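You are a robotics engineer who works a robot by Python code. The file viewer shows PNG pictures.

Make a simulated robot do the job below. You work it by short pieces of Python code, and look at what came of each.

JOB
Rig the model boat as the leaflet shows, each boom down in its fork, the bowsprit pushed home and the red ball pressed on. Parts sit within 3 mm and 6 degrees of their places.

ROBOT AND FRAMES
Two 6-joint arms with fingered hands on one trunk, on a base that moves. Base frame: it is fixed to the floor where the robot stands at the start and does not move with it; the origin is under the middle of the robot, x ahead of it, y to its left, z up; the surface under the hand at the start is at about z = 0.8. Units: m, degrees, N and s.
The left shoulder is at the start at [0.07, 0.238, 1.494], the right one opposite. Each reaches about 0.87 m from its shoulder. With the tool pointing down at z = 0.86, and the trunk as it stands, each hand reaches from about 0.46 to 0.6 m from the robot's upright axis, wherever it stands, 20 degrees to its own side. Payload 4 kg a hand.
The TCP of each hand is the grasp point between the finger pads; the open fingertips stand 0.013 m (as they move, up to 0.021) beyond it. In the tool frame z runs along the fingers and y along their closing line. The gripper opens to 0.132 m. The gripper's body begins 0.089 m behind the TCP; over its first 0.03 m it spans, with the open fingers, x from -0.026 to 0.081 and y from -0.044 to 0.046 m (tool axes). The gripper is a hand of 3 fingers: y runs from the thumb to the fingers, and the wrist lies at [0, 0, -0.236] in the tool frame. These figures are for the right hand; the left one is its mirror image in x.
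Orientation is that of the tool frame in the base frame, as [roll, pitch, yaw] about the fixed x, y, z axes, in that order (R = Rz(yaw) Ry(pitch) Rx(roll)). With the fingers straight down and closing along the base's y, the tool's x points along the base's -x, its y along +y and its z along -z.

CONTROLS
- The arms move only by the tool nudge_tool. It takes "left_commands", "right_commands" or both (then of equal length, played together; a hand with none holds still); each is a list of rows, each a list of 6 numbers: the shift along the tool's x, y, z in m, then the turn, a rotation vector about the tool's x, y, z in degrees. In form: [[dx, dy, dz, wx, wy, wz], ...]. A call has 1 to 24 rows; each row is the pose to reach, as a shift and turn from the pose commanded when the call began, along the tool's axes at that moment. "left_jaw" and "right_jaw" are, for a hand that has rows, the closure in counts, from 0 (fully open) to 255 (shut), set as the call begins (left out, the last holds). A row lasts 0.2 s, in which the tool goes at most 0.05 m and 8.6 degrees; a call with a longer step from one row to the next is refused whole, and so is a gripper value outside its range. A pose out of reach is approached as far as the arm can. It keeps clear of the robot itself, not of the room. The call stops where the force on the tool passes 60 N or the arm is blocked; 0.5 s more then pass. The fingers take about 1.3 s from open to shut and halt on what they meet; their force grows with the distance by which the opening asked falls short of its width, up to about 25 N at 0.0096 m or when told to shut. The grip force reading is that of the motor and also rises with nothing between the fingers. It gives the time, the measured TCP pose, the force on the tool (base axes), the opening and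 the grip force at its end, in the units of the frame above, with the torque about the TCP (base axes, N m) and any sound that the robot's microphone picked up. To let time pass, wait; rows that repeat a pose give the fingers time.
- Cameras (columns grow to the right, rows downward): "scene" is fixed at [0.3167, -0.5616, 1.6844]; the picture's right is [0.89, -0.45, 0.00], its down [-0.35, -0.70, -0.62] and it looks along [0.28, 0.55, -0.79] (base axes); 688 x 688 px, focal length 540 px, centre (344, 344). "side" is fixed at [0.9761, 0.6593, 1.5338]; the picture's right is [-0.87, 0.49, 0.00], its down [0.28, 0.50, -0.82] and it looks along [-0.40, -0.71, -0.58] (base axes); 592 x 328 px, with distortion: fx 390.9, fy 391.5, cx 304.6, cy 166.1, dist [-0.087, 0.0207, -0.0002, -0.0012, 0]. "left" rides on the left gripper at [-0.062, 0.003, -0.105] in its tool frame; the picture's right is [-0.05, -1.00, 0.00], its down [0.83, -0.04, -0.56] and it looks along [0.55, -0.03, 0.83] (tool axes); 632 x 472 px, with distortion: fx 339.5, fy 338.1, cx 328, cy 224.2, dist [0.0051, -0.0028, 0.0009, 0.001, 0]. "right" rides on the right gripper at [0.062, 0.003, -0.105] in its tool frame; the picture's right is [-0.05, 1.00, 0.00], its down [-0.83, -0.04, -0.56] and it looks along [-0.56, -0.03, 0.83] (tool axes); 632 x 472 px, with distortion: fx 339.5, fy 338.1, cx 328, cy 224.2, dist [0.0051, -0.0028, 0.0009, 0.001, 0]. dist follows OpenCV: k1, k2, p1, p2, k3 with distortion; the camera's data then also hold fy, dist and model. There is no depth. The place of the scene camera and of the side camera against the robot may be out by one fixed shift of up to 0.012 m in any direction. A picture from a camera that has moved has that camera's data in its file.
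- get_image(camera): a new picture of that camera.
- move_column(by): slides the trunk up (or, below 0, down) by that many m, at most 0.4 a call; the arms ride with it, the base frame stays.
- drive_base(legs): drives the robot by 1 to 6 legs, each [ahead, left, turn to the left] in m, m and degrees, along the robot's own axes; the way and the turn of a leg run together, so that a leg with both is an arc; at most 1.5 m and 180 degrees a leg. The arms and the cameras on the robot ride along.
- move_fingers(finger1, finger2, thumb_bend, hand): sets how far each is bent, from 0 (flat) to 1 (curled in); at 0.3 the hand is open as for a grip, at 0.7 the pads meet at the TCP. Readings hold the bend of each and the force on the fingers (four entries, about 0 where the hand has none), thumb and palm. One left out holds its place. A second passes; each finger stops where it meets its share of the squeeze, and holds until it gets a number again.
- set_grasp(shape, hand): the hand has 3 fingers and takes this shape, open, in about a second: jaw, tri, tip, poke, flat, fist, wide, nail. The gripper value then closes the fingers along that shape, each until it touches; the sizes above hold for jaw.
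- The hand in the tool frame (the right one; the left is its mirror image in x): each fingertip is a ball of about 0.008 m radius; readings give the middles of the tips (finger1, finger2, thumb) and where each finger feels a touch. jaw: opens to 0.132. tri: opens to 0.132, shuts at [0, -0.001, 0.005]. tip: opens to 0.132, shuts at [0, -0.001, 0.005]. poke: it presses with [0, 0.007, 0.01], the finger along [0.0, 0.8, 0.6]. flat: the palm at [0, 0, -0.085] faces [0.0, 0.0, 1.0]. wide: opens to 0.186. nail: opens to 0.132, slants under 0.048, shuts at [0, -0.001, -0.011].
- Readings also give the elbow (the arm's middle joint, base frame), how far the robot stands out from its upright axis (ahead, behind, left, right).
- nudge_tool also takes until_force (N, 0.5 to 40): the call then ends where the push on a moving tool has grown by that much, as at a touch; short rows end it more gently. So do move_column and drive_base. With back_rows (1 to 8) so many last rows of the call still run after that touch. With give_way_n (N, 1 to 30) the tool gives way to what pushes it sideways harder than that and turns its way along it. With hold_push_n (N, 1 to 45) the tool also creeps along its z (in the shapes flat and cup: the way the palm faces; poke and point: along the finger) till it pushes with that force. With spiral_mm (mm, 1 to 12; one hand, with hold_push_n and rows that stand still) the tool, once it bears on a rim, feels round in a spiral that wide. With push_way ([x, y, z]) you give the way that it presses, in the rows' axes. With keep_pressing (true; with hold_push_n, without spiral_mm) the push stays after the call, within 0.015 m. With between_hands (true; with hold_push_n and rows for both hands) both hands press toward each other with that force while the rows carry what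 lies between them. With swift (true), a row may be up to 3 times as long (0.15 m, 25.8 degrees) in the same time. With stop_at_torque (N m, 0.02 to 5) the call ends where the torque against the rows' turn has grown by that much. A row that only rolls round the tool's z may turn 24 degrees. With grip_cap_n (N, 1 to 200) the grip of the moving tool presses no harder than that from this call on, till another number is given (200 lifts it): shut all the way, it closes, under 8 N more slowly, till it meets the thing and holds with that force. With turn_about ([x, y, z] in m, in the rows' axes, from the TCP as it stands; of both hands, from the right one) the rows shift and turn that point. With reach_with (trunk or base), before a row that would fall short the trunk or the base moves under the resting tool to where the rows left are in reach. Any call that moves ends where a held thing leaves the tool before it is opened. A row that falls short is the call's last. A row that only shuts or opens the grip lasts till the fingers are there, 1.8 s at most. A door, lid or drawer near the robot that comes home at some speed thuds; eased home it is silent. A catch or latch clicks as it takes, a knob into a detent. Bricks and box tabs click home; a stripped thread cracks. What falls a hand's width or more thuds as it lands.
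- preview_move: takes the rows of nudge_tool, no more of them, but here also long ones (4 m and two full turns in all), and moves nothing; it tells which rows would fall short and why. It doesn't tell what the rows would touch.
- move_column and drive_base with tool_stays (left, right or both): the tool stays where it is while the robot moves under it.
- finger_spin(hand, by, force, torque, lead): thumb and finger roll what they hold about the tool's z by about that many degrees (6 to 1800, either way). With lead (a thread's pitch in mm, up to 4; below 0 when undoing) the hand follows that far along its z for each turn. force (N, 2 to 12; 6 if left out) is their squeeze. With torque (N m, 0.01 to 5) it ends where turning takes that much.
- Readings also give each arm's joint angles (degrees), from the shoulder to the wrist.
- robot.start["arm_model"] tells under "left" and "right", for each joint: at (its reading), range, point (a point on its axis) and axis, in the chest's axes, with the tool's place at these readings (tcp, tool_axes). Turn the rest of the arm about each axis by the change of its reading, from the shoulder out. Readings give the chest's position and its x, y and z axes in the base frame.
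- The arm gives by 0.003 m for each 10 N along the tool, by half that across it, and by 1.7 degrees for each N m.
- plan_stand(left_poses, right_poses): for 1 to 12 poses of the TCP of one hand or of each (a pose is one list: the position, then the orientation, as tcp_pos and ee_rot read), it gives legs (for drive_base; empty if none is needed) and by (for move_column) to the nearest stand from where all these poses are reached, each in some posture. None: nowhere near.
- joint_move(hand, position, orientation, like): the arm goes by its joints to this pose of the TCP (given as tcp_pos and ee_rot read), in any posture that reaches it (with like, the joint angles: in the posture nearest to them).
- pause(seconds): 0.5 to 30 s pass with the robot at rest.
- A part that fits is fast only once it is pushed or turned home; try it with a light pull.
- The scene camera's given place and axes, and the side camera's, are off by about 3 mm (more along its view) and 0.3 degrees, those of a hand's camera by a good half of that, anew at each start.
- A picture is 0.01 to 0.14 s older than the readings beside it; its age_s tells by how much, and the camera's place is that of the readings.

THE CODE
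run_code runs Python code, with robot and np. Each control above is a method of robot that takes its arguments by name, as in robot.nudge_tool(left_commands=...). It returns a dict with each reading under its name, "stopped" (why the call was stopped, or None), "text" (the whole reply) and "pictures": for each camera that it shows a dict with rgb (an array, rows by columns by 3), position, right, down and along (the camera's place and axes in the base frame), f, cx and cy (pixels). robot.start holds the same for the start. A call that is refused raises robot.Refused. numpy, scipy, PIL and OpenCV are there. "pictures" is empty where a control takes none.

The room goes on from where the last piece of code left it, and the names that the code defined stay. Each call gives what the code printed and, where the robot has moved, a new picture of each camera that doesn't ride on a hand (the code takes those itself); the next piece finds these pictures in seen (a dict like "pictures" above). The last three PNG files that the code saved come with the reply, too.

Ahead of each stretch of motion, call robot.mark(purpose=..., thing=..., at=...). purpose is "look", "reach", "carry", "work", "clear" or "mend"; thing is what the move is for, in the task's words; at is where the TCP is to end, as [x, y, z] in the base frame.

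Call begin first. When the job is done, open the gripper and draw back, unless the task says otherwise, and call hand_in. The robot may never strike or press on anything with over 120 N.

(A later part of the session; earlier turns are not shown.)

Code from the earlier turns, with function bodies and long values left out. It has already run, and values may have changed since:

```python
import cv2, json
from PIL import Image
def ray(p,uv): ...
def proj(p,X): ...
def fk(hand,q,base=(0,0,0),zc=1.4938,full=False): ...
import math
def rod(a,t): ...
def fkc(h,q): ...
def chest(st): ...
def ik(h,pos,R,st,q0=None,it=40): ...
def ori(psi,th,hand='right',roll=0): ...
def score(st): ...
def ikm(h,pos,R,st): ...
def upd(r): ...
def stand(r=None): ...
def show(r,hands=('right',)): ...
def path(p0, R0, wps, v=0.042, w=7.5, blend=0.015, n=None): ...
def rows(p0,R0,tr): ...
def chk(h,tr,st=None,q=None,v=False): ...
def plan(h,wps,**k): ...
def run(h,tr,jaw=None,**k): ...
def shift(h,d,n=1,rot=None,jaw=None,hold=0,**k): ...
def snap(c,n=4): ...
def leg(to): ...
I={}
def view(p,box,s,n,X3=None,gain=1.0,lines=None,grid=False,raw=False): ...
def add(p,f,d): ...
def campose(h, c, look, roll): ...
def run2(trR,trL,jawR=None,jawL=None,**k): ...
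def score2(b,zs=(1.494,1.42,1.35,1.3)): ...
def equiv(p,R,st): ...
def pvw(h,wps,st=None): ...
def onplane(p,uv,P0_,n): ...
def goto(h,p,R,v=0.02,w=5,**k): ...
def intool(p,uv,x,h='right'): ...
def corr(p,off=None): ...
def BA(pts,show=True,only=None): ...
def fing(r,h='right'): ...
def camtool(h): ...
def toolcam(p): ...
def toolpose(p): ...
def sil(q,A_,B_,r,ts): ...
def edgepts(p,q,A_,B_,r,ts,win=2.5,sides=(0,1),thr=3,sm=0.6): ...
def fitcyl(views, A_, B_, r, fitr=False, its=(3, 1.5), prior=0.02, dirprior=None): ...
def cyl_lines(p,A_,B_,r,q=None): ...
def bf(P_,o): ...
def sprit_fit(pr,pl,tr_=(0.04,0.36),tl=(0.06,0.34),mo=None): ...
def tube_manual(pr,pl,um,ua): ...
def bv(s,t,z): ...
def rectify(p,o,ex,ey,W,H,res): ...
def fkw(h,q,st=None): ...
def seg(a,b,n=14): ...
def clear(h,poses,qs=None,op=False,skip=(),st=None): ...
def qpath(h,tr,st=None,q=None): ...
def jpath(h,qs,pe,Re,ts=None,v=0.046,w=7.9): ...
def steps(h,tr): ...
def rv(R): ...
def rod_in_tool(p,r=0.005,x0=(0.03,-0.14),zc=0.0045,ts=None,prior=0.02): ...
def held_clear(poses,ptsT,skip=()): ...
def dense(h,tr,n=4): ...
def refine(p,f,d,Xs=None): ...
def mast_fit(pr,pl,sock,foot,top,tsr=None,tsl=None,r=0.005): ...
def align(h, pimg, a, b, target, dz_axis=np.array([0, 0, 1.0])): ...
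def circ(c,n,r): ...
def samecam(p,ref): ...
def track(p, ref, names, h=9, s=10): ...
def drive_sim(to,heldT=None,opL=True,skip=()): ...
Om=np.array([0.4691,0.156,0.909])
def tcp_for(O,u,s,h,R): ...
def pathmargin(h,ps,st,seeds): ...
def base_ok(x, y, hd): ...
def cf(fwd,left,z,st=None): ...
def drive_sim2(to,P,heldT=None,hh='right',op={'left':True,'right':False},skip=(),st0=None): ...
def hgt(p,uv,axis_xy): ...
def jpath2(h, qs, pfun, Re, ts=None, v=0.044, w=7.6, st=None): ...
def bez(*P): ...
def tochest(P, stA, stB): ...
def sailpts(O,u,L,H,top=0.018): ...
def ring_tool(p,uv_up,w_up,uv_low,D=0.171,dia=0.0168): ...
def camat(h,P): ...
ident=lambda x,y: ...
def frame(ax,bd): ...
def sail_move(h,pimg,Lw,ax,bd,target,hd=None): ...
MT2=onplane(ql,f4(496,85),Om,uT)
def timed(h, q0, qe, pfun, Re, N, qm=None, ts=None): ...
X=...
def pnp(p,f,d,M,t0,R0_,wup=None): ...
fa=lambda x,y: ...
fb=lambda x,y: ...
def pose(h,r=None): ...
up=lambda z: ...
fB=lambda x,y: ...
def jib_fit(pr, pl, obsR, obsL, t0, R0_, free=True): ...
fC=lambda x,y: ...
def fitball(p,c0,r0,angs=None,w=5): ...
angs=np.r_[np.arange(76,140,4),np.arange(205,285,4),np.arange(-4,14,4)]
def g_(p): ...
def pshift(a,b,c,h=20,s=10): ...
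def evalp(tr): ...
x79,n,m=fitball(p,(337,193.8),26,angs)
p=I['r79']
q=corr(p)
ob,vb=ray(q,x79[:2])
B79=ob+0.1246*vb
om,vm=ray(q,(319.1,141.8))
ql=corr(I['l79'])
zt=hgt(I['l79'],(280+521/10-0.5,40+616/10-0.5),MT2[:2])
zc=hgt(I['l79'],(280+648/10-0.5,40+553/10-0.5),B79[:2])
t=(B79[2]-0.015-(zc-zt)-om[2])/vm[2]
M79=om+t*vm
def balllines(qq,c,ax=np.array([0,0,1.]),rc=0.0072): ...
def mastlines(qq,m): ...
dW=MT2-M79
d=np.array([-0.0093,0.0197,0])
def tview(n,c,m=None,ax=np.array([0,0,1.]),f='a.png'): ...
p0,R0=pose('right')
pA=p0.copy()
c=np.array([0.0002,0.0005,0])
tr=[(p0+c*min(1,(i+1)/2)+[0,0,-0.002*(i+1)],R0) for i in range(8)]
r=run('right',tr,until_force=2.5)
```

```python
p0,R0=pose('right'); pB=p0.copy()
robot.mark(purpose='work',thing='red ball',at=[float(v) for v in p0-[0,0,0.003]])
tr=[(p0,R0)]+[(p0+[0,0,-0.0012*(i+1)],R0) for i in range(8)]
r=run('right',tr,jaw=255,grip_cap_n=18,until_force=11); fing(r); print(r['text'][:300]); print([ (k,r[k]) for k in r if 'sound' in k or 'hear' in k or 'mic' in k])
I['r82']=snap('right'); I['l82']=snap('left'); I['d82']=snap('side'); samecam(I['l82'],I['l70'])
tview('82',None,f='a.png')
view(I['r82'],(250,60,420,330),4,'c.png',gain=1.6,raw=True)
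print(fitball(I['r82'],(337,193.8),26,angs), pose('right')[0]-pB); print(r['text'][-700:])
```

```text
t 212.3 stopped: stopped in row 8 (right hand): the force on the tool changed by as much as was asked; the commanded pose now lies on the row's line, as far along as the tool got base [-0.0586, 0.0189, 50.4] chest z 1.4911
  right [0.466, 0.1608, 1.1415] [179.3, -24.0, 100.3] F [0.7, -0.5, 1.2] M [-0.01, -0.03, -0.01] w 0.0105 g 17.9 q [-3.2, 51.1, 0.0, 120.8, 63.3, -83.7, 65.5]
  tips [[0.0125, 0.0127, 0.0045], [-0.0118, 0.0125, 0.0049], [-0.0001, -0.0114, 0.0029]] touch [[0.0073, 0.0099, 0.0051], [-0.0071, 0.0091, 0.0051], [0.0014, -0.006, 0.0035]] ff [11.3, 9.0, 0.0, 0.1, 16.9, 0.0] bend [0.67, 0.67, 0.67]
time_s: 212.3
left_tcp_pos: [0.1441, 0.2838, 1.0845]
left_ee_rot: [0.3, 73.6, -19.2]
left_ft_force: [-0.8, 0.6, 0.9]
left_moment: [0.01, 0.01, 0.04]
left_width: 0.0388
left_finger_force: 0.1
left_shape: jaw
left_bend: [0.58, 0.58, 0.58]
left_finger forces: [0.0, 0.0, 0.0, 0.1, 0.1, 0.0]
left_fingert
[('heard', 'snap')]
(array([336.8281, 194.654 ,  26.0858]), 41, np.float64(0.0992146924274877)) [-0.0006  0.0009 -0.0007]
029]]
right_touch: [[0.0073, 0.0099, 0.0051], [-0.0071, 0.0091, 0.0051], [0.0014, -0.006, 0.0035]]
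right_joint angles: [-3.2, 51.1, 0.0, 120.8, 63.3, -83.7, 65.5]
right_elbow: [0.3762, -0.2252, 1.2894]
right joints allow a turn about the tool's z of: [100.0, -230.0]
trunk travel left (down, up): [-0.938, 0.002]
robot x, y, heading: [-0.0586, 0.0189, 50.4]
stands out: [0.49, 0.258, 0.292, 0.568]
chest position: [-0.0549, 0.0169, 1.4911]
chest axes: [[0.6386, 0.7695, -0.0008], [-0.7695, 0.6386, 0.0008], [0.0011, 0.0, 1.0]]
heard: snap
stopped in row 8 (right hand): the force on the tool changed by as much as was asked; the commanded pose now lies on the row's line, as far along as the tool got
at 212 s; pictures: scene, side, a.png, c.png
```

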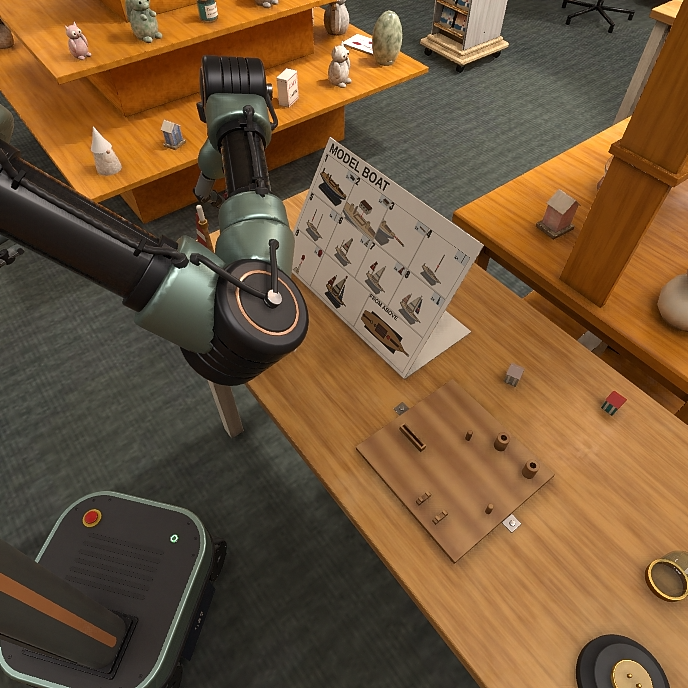

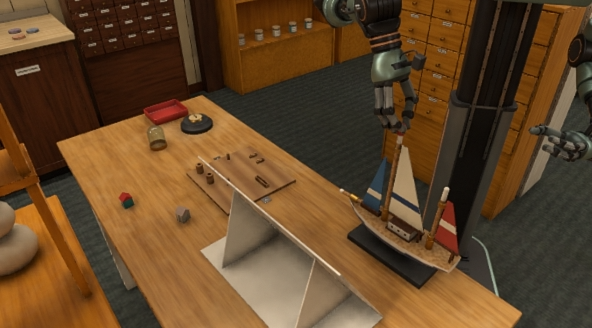

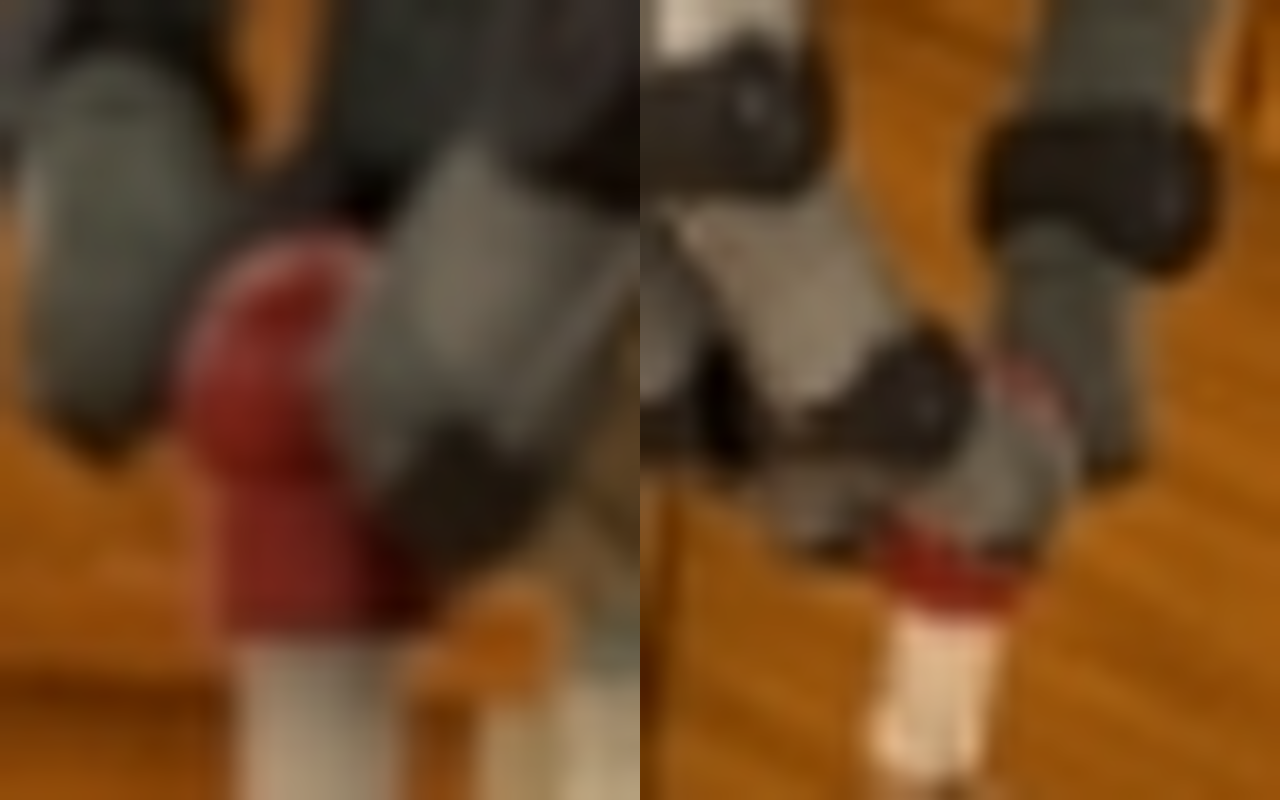

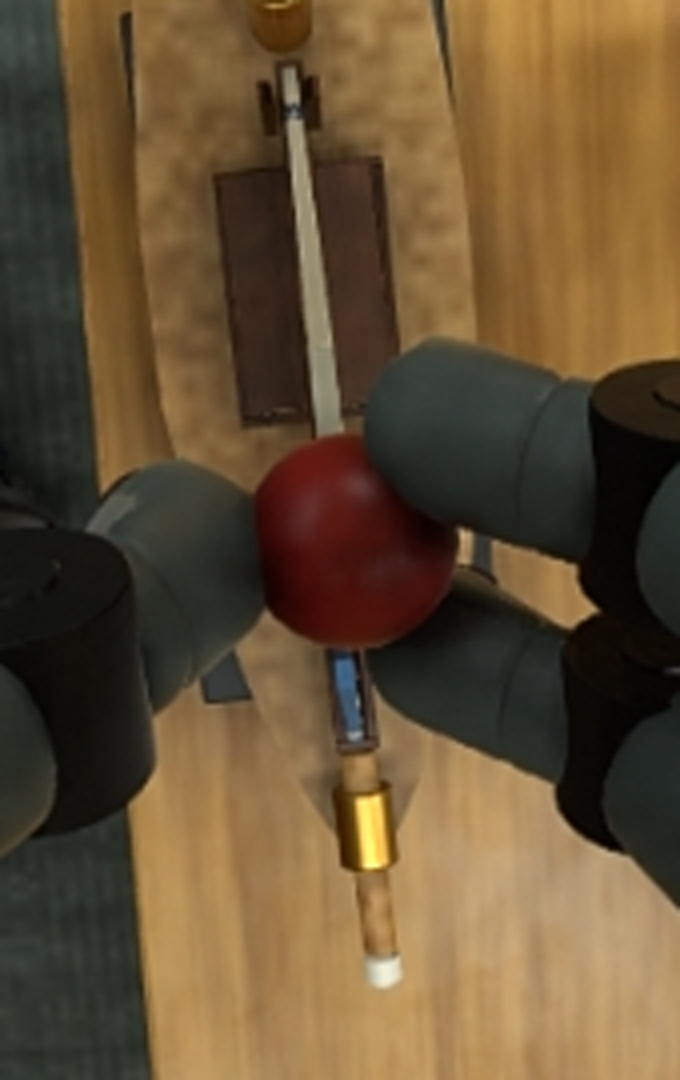

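```python
seen_t=set()
rowsL=[]
for k,p in I.items():
    rd=p.get('rd') if isinstance(p,dict) else None
    if not rd or rd['time_s'] in seen_t: continue
    seen_t.add(rd['time_s'])
    rowsL.append((rd['time_s'],k,rd.get('heard'),rd['right_tcp_pos'],rd['right_ft_force'],rd['right_width'],rd['right_finger_force'],(rd.get('stopped') or '')[:60]))
for x in sorted(rowsL): print(*x)
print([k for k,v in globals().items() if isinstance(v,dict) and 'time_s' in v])
```

```text
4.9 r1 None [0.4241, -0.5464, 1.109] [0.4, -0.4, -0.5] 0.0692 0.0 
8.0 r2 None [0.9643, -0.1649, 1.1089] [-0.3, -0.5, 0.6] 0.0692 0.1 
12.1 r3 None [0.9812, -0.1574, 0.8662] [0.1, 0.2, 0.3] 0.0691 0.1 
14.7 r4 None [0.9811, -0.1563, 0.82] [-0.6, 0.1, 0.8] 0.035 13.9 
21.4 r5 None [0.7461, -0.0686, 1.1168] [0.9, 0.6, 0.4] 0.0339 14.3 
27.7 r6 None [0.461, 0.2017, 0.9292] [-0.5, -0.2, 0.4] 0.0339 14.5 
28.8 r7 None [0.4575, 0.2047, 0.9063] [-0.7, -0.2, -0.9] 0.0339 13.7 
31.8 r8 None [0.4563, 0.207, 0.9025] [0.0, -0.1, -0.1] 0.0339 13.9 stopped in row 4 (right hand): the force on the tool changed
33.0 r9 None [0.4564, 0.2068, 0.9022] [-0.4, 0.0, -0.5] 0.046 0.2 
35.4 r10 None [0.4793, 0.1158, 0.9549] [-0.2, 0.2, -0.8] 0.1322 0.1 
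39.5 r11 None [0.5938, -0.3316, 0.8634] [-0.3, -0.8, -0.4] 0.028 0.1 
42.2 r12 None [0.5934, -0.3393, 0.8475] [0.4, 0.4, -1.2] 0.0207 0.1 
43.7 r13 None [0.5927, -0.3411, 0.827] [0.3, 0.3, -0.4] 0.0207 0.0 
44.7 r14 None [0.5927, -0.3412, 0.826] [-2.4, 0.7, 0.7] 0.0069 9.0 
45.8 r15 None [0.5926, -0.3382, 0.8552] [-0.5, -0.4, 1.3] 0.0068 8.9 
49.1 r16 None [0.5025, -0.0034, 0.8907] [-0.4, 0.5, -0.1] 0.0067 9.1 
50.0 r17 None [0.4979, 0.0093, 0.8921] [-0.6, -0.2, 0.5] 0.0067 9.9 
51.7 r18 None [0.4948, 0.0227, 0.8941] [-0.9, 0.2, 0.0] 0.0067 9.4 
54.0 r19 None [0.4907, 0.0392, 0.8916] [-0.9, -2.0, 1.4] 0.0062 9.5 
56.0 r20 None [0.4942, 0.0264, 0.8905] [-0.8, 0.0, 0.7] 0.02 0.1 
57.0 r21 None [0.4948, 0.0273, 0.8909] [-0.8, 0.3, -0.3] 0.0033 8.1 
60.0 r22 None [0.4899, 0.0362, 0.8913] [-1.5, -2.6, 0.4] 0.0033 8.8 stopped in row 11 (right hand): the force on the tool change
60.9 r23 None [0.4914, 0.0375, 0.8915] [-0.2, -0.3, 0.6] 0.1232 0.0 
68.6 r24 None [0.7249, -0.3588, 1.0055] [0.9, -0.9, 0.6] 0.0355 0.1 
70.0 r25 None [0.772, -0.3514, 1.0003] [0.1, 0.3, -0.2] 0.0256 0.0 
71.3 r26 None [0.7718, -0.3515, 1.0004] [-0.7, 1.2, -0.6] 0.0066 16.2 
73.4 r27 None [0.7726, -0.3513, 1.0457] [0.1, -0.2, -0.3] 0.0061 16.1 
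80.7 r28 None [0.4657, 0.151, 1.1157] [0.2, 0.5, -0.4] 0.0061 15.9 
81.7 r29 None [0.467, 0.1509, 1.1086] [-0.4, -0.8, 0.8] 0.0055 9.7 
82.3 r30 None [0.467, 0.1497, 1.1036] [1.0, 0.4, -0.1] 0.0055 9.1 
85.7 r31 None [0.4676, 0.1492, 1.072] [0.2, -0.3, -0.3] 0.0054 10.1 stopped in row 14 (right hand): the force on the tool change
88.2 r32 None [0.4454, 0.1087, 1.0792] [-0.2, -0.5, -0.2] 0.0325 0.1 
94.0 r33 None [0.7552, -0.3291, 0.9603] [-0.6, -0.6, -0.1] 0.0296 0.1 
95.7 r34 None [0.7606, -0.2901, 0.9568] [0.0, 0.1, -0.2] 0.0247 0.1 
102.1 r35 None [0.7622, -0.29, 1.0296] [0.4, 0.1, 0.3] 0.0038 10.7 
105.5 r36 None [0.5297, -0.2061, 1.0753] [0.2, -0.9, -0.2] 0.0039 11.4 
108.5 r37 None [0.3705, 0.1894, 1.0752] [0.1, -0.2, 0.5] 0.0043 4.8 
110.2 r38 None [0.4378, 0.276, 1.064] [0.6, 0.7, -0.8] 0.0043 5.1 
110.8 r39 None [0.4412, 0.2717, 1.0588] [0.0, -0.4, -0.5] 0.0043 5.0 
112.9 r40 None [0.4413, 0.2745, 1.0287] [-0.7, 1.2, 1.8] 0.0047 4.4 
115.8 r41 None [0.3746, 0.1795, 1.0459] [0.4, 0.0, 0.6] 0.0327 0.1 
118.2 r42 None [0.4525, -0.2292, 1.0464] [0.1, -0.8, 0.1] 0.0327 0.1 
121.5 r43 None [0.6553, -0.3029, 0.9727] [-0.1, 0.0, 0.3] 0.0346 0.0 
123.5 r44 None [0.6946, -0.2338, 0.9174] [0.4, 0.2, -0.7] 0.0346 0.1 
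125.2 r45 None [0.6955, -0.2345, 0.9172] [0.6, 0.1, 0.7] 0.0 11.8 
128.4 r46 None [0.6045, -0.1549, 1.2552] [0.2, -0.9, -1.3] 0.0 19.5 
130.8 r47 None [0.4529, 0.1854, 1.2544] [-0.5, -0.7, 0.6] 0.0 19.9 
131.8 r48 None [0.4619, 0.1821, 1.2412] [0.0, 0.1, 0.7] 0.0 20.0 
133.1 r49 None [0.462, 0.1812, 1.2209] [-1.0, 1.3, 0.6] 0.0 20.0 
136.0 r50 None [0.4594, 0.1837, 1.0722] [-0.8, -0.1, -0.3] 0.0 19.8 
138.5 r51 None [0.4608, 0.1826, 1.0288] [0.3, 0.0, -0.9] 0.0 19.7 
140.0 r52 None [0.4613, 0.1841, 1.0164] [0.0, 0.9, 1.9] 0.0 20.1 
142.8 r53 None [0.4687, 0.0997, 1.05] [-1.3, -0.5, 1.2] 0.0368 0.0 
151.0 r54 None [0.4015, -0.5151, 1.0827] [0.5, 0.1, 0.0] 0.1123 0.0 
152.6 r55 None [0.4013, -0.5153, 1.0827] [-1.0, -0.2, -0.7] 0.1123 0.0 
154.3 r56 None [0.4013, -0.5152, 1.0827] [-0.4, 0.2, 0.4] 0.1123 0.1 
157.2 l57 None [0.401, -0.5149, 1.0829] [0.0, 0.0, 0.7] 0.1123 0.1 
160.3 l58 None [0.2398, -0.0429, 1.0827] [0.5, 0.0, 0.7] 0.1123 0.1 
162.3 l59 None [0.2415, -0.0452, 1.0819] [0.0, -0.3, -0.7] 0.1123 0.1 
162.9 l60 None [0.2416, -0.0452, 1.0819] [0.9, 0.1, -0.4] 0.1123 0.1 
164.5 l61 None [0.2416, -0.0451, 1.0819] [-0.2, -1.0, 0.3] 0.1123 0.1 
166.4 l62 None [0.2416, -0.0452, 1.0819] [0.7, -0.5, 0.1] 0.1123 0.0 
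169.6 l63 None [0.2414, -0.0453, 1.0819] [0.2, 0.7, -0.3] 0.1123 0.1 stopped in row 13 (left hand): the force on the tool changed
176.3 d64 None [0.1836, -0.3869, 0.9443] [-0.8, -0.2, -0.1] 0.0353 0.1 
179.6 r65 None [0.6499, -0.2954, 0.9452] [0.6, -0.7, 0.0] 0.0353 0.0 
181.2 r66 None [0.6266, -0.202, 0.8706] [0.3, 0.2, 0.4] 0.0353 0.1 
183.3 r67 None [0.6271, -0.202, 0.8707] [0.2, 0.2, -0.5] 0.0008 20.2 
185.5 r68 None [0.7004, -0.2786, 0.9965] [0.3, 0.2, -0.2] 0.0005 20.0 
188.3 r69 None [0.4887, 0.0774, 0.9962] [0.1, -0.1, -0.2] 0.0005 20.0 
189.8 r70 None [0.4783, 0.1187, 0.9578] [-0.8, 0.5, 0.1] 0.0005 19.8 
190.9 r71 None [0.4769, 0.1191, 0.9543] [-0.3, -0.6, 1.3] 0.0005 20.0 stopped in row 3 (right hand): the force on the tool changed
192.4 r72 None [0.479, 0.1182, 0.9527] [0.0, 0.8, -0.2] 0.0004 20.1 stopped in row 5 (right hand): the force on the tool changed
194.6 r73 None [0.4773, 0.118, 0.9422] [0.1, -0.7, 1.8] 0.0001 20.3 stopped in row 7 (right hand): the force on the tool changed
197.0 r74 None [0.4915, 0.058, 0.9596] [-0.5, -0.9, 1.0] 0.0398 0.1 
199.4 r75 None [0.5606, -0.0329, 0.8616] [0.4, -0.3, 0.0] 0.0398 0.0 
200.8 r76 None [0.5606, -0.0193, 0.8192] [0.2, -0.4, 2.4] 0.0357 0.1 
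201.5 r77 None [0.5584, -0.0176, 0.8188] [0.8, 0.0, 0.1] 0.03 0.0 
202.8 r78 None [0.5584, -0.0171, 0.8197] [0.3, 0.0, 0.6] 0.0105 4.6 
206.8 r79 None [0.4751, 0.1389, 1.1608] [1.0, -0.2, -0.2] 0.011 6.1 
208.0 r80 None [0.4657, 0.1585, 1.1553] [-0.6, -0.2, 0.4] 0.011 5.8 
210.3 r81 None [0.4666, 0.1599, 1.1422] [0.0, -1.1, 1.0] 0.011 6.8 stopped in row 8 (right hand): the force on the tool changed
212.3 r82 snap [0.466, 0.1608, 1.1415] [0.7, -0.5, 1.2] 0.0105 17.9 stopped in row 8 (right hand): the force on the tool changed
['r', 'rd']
at 212 s; pictures: none, as the robot has not moved
```

```python
for k in ('r19','r22'):
    rd=I[k]['rd']; print(k,{a:rd[a] for a in rd if a.startswith('right') or a in('stopped','time_s')}); print()
ims=[]
for k in ('r18','r19','r22','r23'):
    ims.append(np.clip(I[k]['rgb'].astype(float)*1.4,0,255).astype(np.uint8))
Image.fromarray(np.vstack([np.hstack(ims[:2]),np.hstack(ims[2:])])).save('a.png')
print([k for k in X])
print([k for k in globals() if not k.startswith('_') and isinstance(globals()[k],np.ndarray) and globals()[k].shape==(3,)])
```

```text
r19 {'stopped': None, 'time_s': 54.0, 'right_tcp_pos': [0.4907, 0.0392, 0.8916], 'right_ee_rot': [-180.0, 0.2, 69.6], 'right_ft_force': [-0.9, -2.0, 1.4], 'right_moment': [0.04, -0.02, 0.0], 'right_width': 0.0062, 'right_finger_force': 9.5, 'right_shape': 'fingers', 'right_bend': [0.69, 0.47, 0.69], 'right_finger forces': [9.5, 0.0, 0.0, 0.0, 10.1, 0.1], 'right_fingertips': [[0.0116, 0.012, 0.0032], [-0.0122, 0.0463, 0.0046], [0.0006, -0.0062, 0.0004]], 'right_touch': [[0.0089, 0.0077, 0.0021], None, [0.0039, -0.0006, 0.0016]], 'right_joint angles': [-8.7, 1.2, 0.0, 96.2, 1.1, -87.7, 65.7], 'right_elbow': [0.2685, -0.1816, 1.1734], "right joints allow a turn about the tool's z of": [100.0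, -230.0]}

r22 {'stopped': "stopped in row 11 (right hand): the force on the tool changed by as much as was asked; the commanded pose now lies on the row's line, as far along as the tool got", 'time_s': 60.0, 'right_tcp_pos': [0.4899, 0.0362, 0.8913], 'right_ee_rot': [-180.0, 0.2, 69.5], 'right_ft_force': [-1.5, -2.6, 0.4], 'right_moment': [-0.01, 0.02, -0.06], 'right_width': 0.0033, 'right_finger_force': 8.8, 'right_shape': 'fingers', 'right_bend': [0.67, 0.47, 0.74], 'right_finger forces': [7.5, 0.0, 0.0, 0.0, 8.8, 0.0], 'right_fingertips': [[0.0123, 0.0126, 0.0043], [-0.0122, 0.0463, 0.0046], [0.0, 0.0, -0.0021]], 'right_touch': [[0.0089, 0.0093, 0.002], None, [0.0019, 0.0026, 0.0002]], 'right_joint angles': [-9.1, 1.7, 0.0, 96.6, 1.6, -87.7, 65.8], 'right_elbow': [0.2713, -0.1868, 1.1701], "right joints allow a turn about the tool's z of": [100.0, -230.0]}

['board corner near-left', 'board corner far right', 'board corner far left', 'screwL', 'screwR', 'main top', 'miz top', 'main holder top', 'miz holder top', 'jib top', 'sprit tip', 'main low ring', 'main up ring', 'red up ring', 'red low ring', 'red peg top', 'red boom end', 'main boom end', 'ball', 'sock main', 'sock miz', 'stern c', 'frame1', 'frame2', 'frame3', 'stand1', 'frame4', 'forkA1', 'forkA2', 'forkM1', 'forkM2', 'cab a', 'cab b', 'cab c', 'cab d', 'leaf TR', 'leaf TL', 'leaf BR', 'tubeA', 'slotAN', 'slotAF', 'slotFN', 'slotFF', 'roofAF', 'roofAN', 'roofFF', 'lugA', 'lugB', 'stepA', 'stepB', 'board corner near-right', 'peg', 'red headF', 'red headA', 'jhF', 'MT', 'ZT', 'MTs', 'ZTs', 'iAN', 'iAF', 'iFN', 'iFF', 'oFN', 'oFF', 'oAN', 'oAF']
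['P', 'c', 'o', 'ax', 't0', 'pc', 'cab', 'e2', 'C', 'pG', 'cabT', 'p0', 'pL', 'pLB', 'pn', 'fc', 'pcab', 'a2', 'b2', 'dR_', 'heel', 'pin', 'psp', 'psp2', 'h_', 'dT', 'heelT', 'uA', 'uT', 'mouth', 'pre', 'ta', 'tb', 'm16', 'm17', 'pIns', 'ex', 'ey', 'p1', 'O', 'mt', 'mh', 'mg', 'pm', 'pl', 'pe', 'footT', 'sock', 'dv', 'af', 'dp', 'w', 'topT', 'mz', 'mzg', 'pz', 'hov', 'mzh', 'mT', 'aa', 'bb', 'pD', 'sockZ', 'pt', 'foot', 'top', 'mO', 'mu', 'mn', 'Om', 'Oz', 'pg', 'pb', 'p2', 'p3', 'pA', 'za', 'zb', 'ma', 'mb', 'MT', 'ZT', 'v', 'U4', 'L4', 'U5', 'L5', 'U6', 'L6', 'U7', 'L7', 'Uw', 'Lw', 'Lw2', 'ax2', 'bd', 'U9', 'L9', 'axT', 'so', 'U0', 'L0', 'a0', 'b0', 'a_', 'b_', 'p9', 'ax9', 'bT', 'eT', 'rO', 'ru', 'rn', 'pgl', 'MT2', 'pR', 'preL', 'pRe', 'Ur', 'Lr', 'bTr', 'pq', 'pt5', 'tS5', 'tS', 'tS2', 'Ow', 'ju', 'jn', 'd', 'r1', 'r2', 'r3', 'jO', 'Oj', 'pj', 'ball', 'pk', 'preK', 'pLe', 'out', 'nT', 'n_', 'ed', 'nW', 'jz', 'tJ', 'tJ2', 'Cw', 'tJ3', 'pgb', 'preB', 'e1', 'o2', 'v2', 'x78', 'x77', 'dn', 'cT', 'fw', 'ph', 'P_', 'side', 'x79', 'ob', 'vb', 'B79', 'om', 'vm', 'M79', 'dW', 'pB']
at 212 s; pictures: a.png
```

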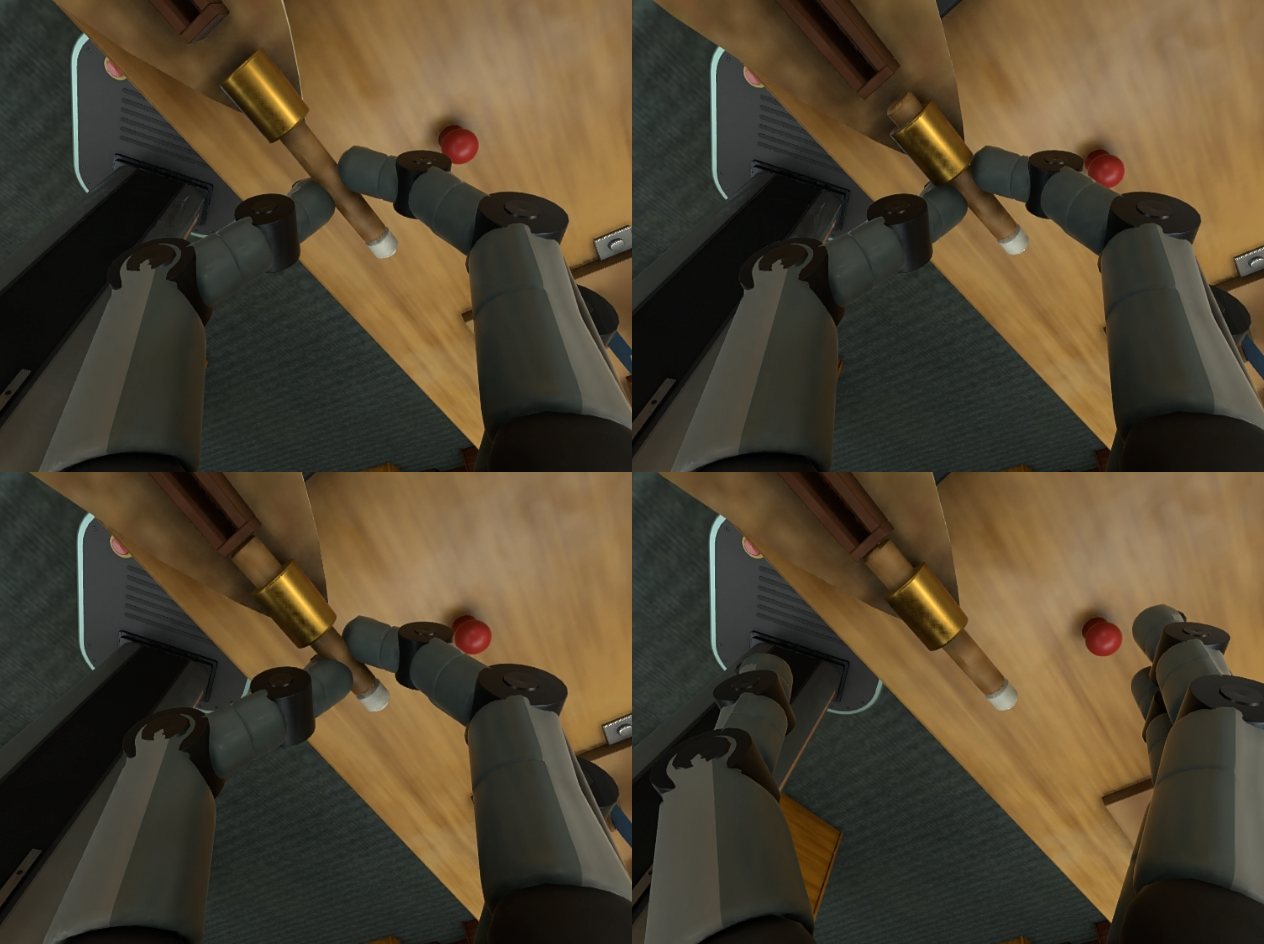

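```python
A1=view(I['r22'],(190,30,350,190),4,None,gain=1.8,raw=True); A2=view(I['r23'],(190,30,350,190),4,None,gain=1.8,raw=True)
Image.fromarray(np.hstack([A1,A2])).save('a.png')
view(I['r82'],(310,210,370,320),9,'b.png',gain=1.7,raw=True)
# which stored pictures see the leaflet largest
TL,TR,BR=X['leaf TL'],X['leaf TR'],X['leaf BR']; BL=BR+TL-TR
print(TL,TR,BR)
for name,(fu,fv) in {'step3':(0.62,0.22),'above':(0.75,0.85),'final':(0.37,0.85)}.items():
    c=TL+fu*(TR-TL)+fv*(BL-TL); L=[]
    nrm=np.cross(TR-TL,BL-TL); nrm/=np.linalg.norm(nrm)
    for k,p in I.items():
        if not isinstance(p,dict) or 'name' not in p: continue
        q=corr(p); d=c-q['position']
        if d@q['along']<0.05: continue
        u=proj(q,c); H,W=p['rgb'].shape[:2]
        if 10<u[0]<W-10 and 10<u[1]<H-10: L.append((round(q['f']/(d@q['along'])*math.sqrt(abs(nrm@d)/np.linalg.norm(d))),k,u.astype(int).tolist()))
    print(name,sorted(L,reverse=True)[:12])
```

```text
[0.745  0.3596 1.0646] [ 0.8333 -0.0501  1.0633] [ 0.6909 -0.0801  0.7996]
step3 [(3314, 'l62', [372, 275]), (853, 'l65', [74, 201]), (849, 'l68', [77, 200]), (848, 'l67', [78, 200]), (848, 'l66', [77, 200]), (638, 'r58', [582, 176]), (637, 'r63', [581, 177]), (637, 'r62', [581, 177]), (637, 'r61', [581, 177]), (637, 'r60', [581, 177]), (637, 'r59', [581, 177]), (635, 'r36', [277, 111])]
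above [(1047, 'r10', [558, 261]), (956, 'l36', [86, 394]), (922, 'r9', [554, 386]), (920, 'r8', [553, 386]), (914, 'r7', [550, 378]), (885, 'r6', [542, 357]), (883, 'l43', [55, 369]), (882, 'l46', [56, 367]), (882, 'l45', [56, 367]), (882, 'l44', [56, 367]), (877, 'l42', [56, 368]), (814, 'l65', [165, 344])]
final [(6370, 'r22', [395, 98]), (1449, 'r73', [617, 219]), (1409, 'r6', [615, 207]), (1377, 'r71', [602, 228]), (1376, 'r72', [603, 225]), (1363, 'r70', [602, 229]), (1303, 'r52', [607, 369]), (1251, 'r51', [601, 370]), (1155, 'r74', [559, 163]), (1076, 'r50', [571, 379]), (1075, 'r69', [547, 210]), (1017, 'l58', [31, 15])]
at 212 s; pictures: a.png, b.png
```

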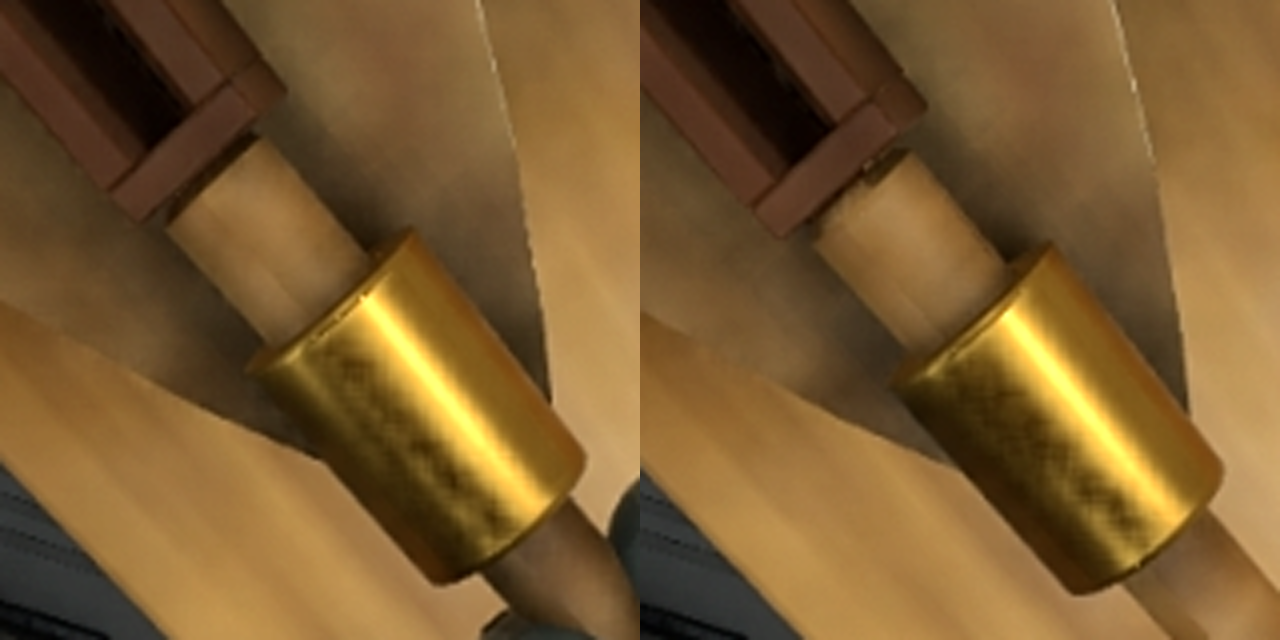

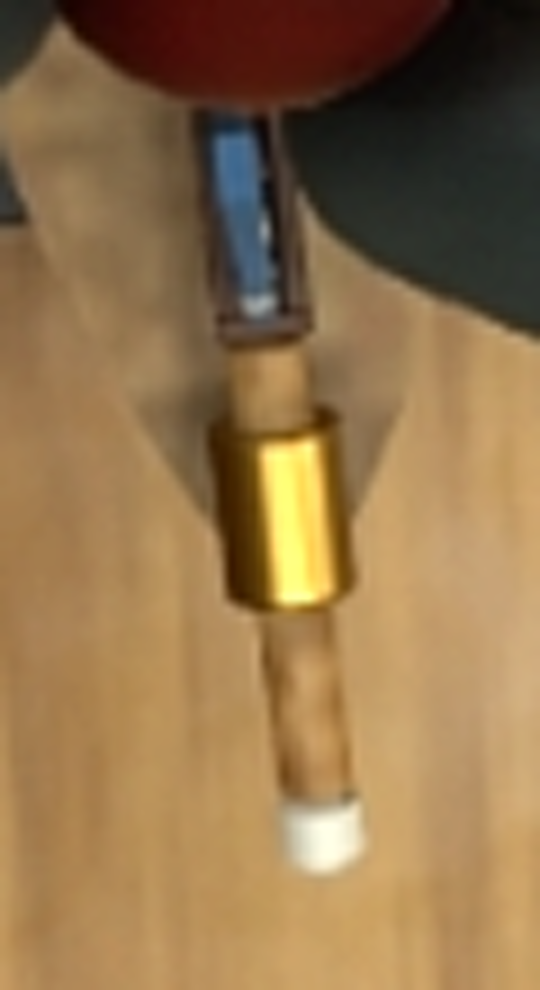

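```python
def rect(k,u0,u1,v0,v1,W=900,gain=1.7):
    p=I[k]; q=corr(p); a=TR-TL; b=BL-TL
    H=int(W*(v1-v0)*np.linalg.norm(b)/((u1-u0)*np.linalg.norm(a)))
    U,V=np.meshgrid(np.linspace(u0,u1,W),np.linspace(v0,v1,H))
    P3=TL+U[...,None]*a+V[...,None]*b
    uv=proj(q,P3.reshape(-1,3)).reshape(H,W,2).astype(np.float32)
    return np.clip(cv2.remap(p['rgb'],uv[...,0],uv[...,1],cv2.INTER_CUBIC).astype(float)*gain,0,255).astype(np.uint8)
Image.fromarray(np.vstack([rect('r10',0.5,1,0.66,1,W=1000),rect('r7',0.5,1,0.66,1,W=1000)])).save('a.png')
Image.fromarray(np.vstack([rect('r79',0,0.55,0.66,1,W=1000),rect('r69',0,0.55,0.66,1,W=1000)])).save('b.png')
Image.fromarray(rect('r36',0,1,0,1,W=1300,gain=1.3)).save('c.png')
```

```text
at 212 s; pictures: a.png, b.png, c.png
```

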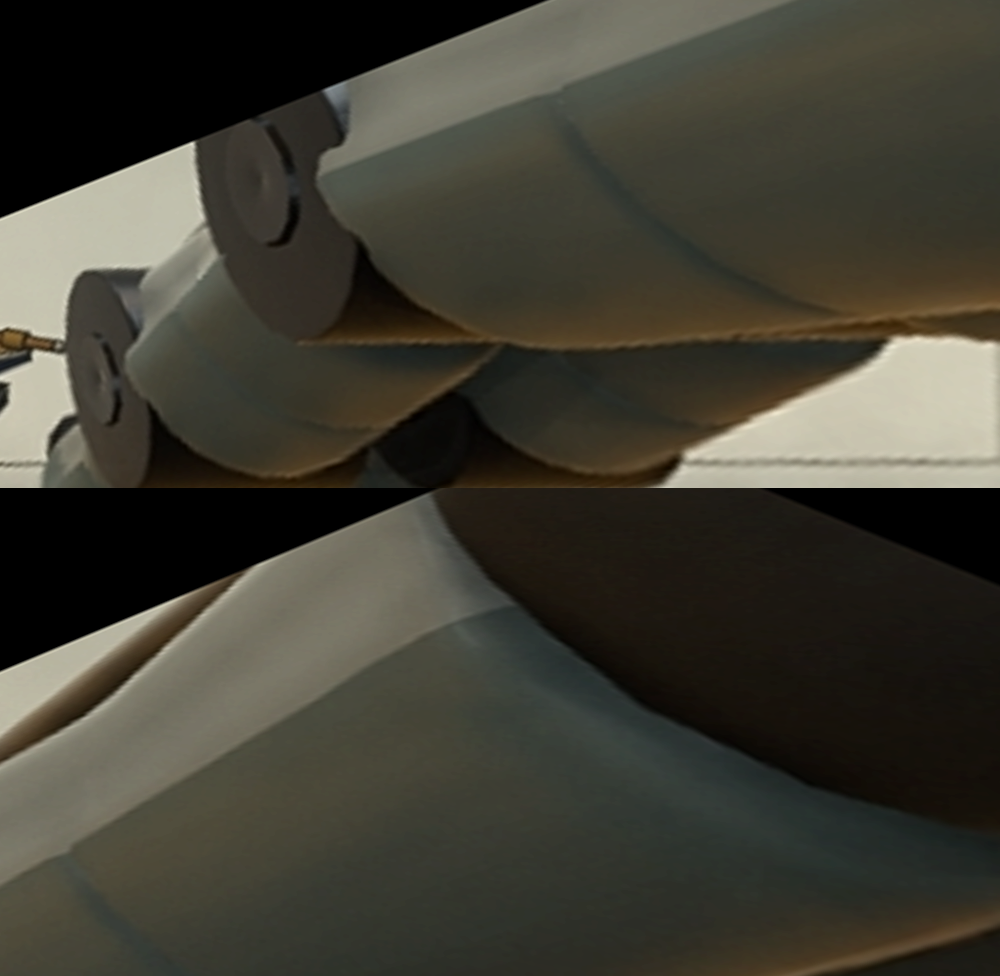

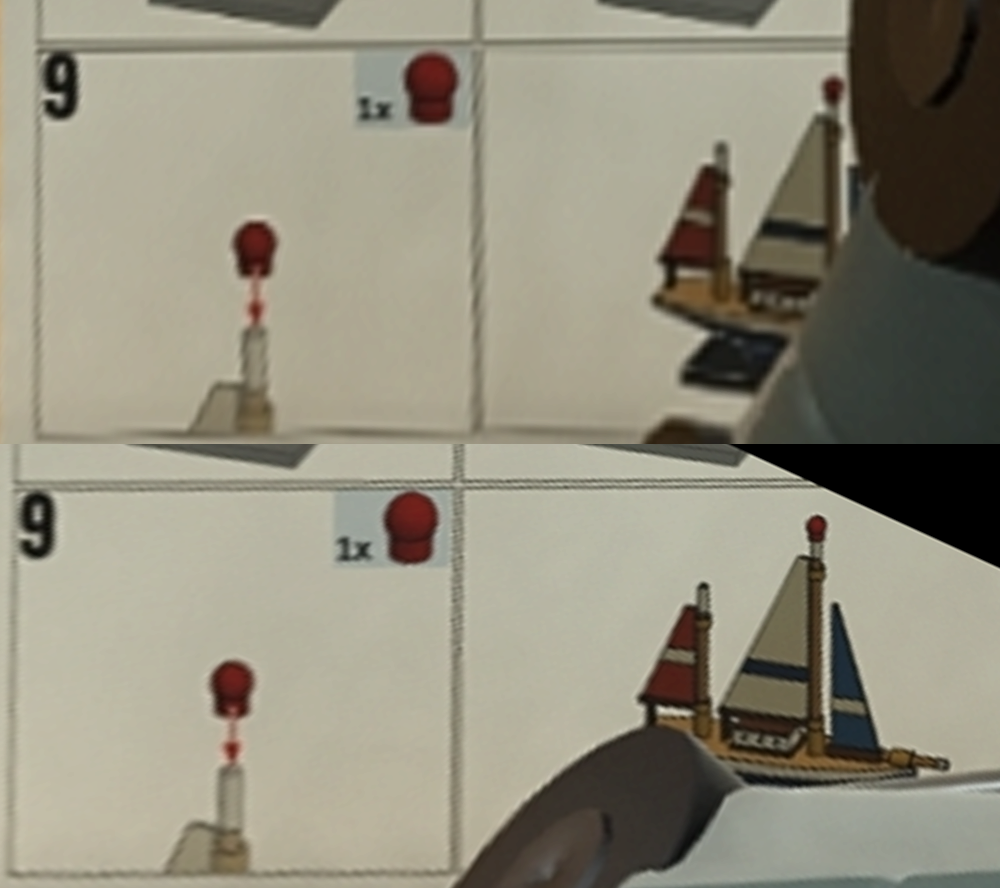

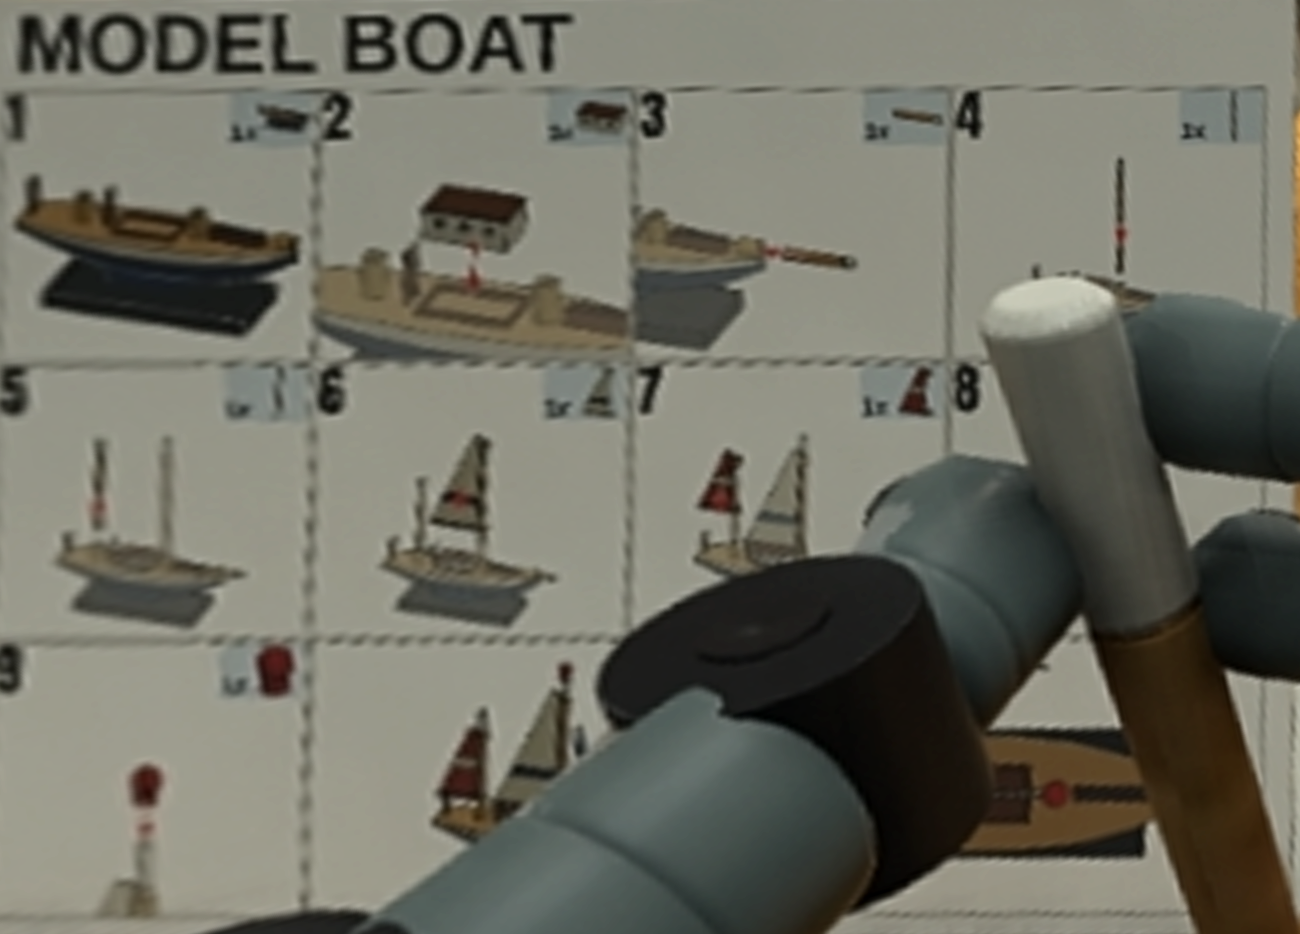

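```python
c=TL+0.85*(TR-TL)+0.85*(BL-TL); L=[]
for k,p in I.items():
    if not isinstance(p,dict) or 'name' not in p: continue
    q=corr(p); d=c-q['position']
    if d@q['along']<0.05 or (d@q['along'])/np.linalg.norm(d)<0.55: continue
    u=proj(q,c); H,W=p['rgb'].shape[:2]
    if 10<u[0]<W-10 and 10<u[1]<H-10: L.append((round(q['f']/(d@q['along'])),k))
L=sorted(L,reverse=True); print(L[:40])
ims=[]
for s_,k in L[:36]:
    a=np.ascontiguousarray(rect(k,0.55,1,0.7,1,W=300,gain=1.4)); cv2.putText(a,k,(2,14),0,0.5,(0,255,255),1); ims.append(a)
while len(ims)%4: ims.append(ims[0]*0)
Image.fromarray(np.vstack([np.hstack(ims[i:i+4]) for i in range(0,len(ims),4)])).save('a.png')
Image.fromarray(rect('r10',0.40,0.55,0.84,0.94,W=1000)).save('b.png')
```

```text
[(1180, 'r45'), (1173, 'r44'), (1099, 'r10'), (1065, 'r9'), (1064, 'r8'), (1054, 'r7'), (1020, 'r2'), (1019, 'r5'), (1015, 'r6'), (995, 'r65'), (895, 'r43'), (893, 'l57'), (887, 'l36'), (882, 'r68'), (852, 'r34'), (820, 'l46'), (820, 'l43'), (819, 'l45'), (819, 'l44'), (815, 'l42'), (784, 'r33'), (775, 'l65'), (774, 'r35'), (771, 'l68'), (771, 'l67'), (771, 'l66'), (754, 'r81'), (753, 'r82'), (733, 'r80'), (731, 'r79'), (731, 'r36'), (673, 'r42'), (624, 'r46'), (541, 'l24'), (540, 'l32'), (540, 'l31'), (540, 'l30'), (540, 'l29'), (540, 'l28'), (540, 'l18')]
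at 212 s; pictures: a.png, b.png
```

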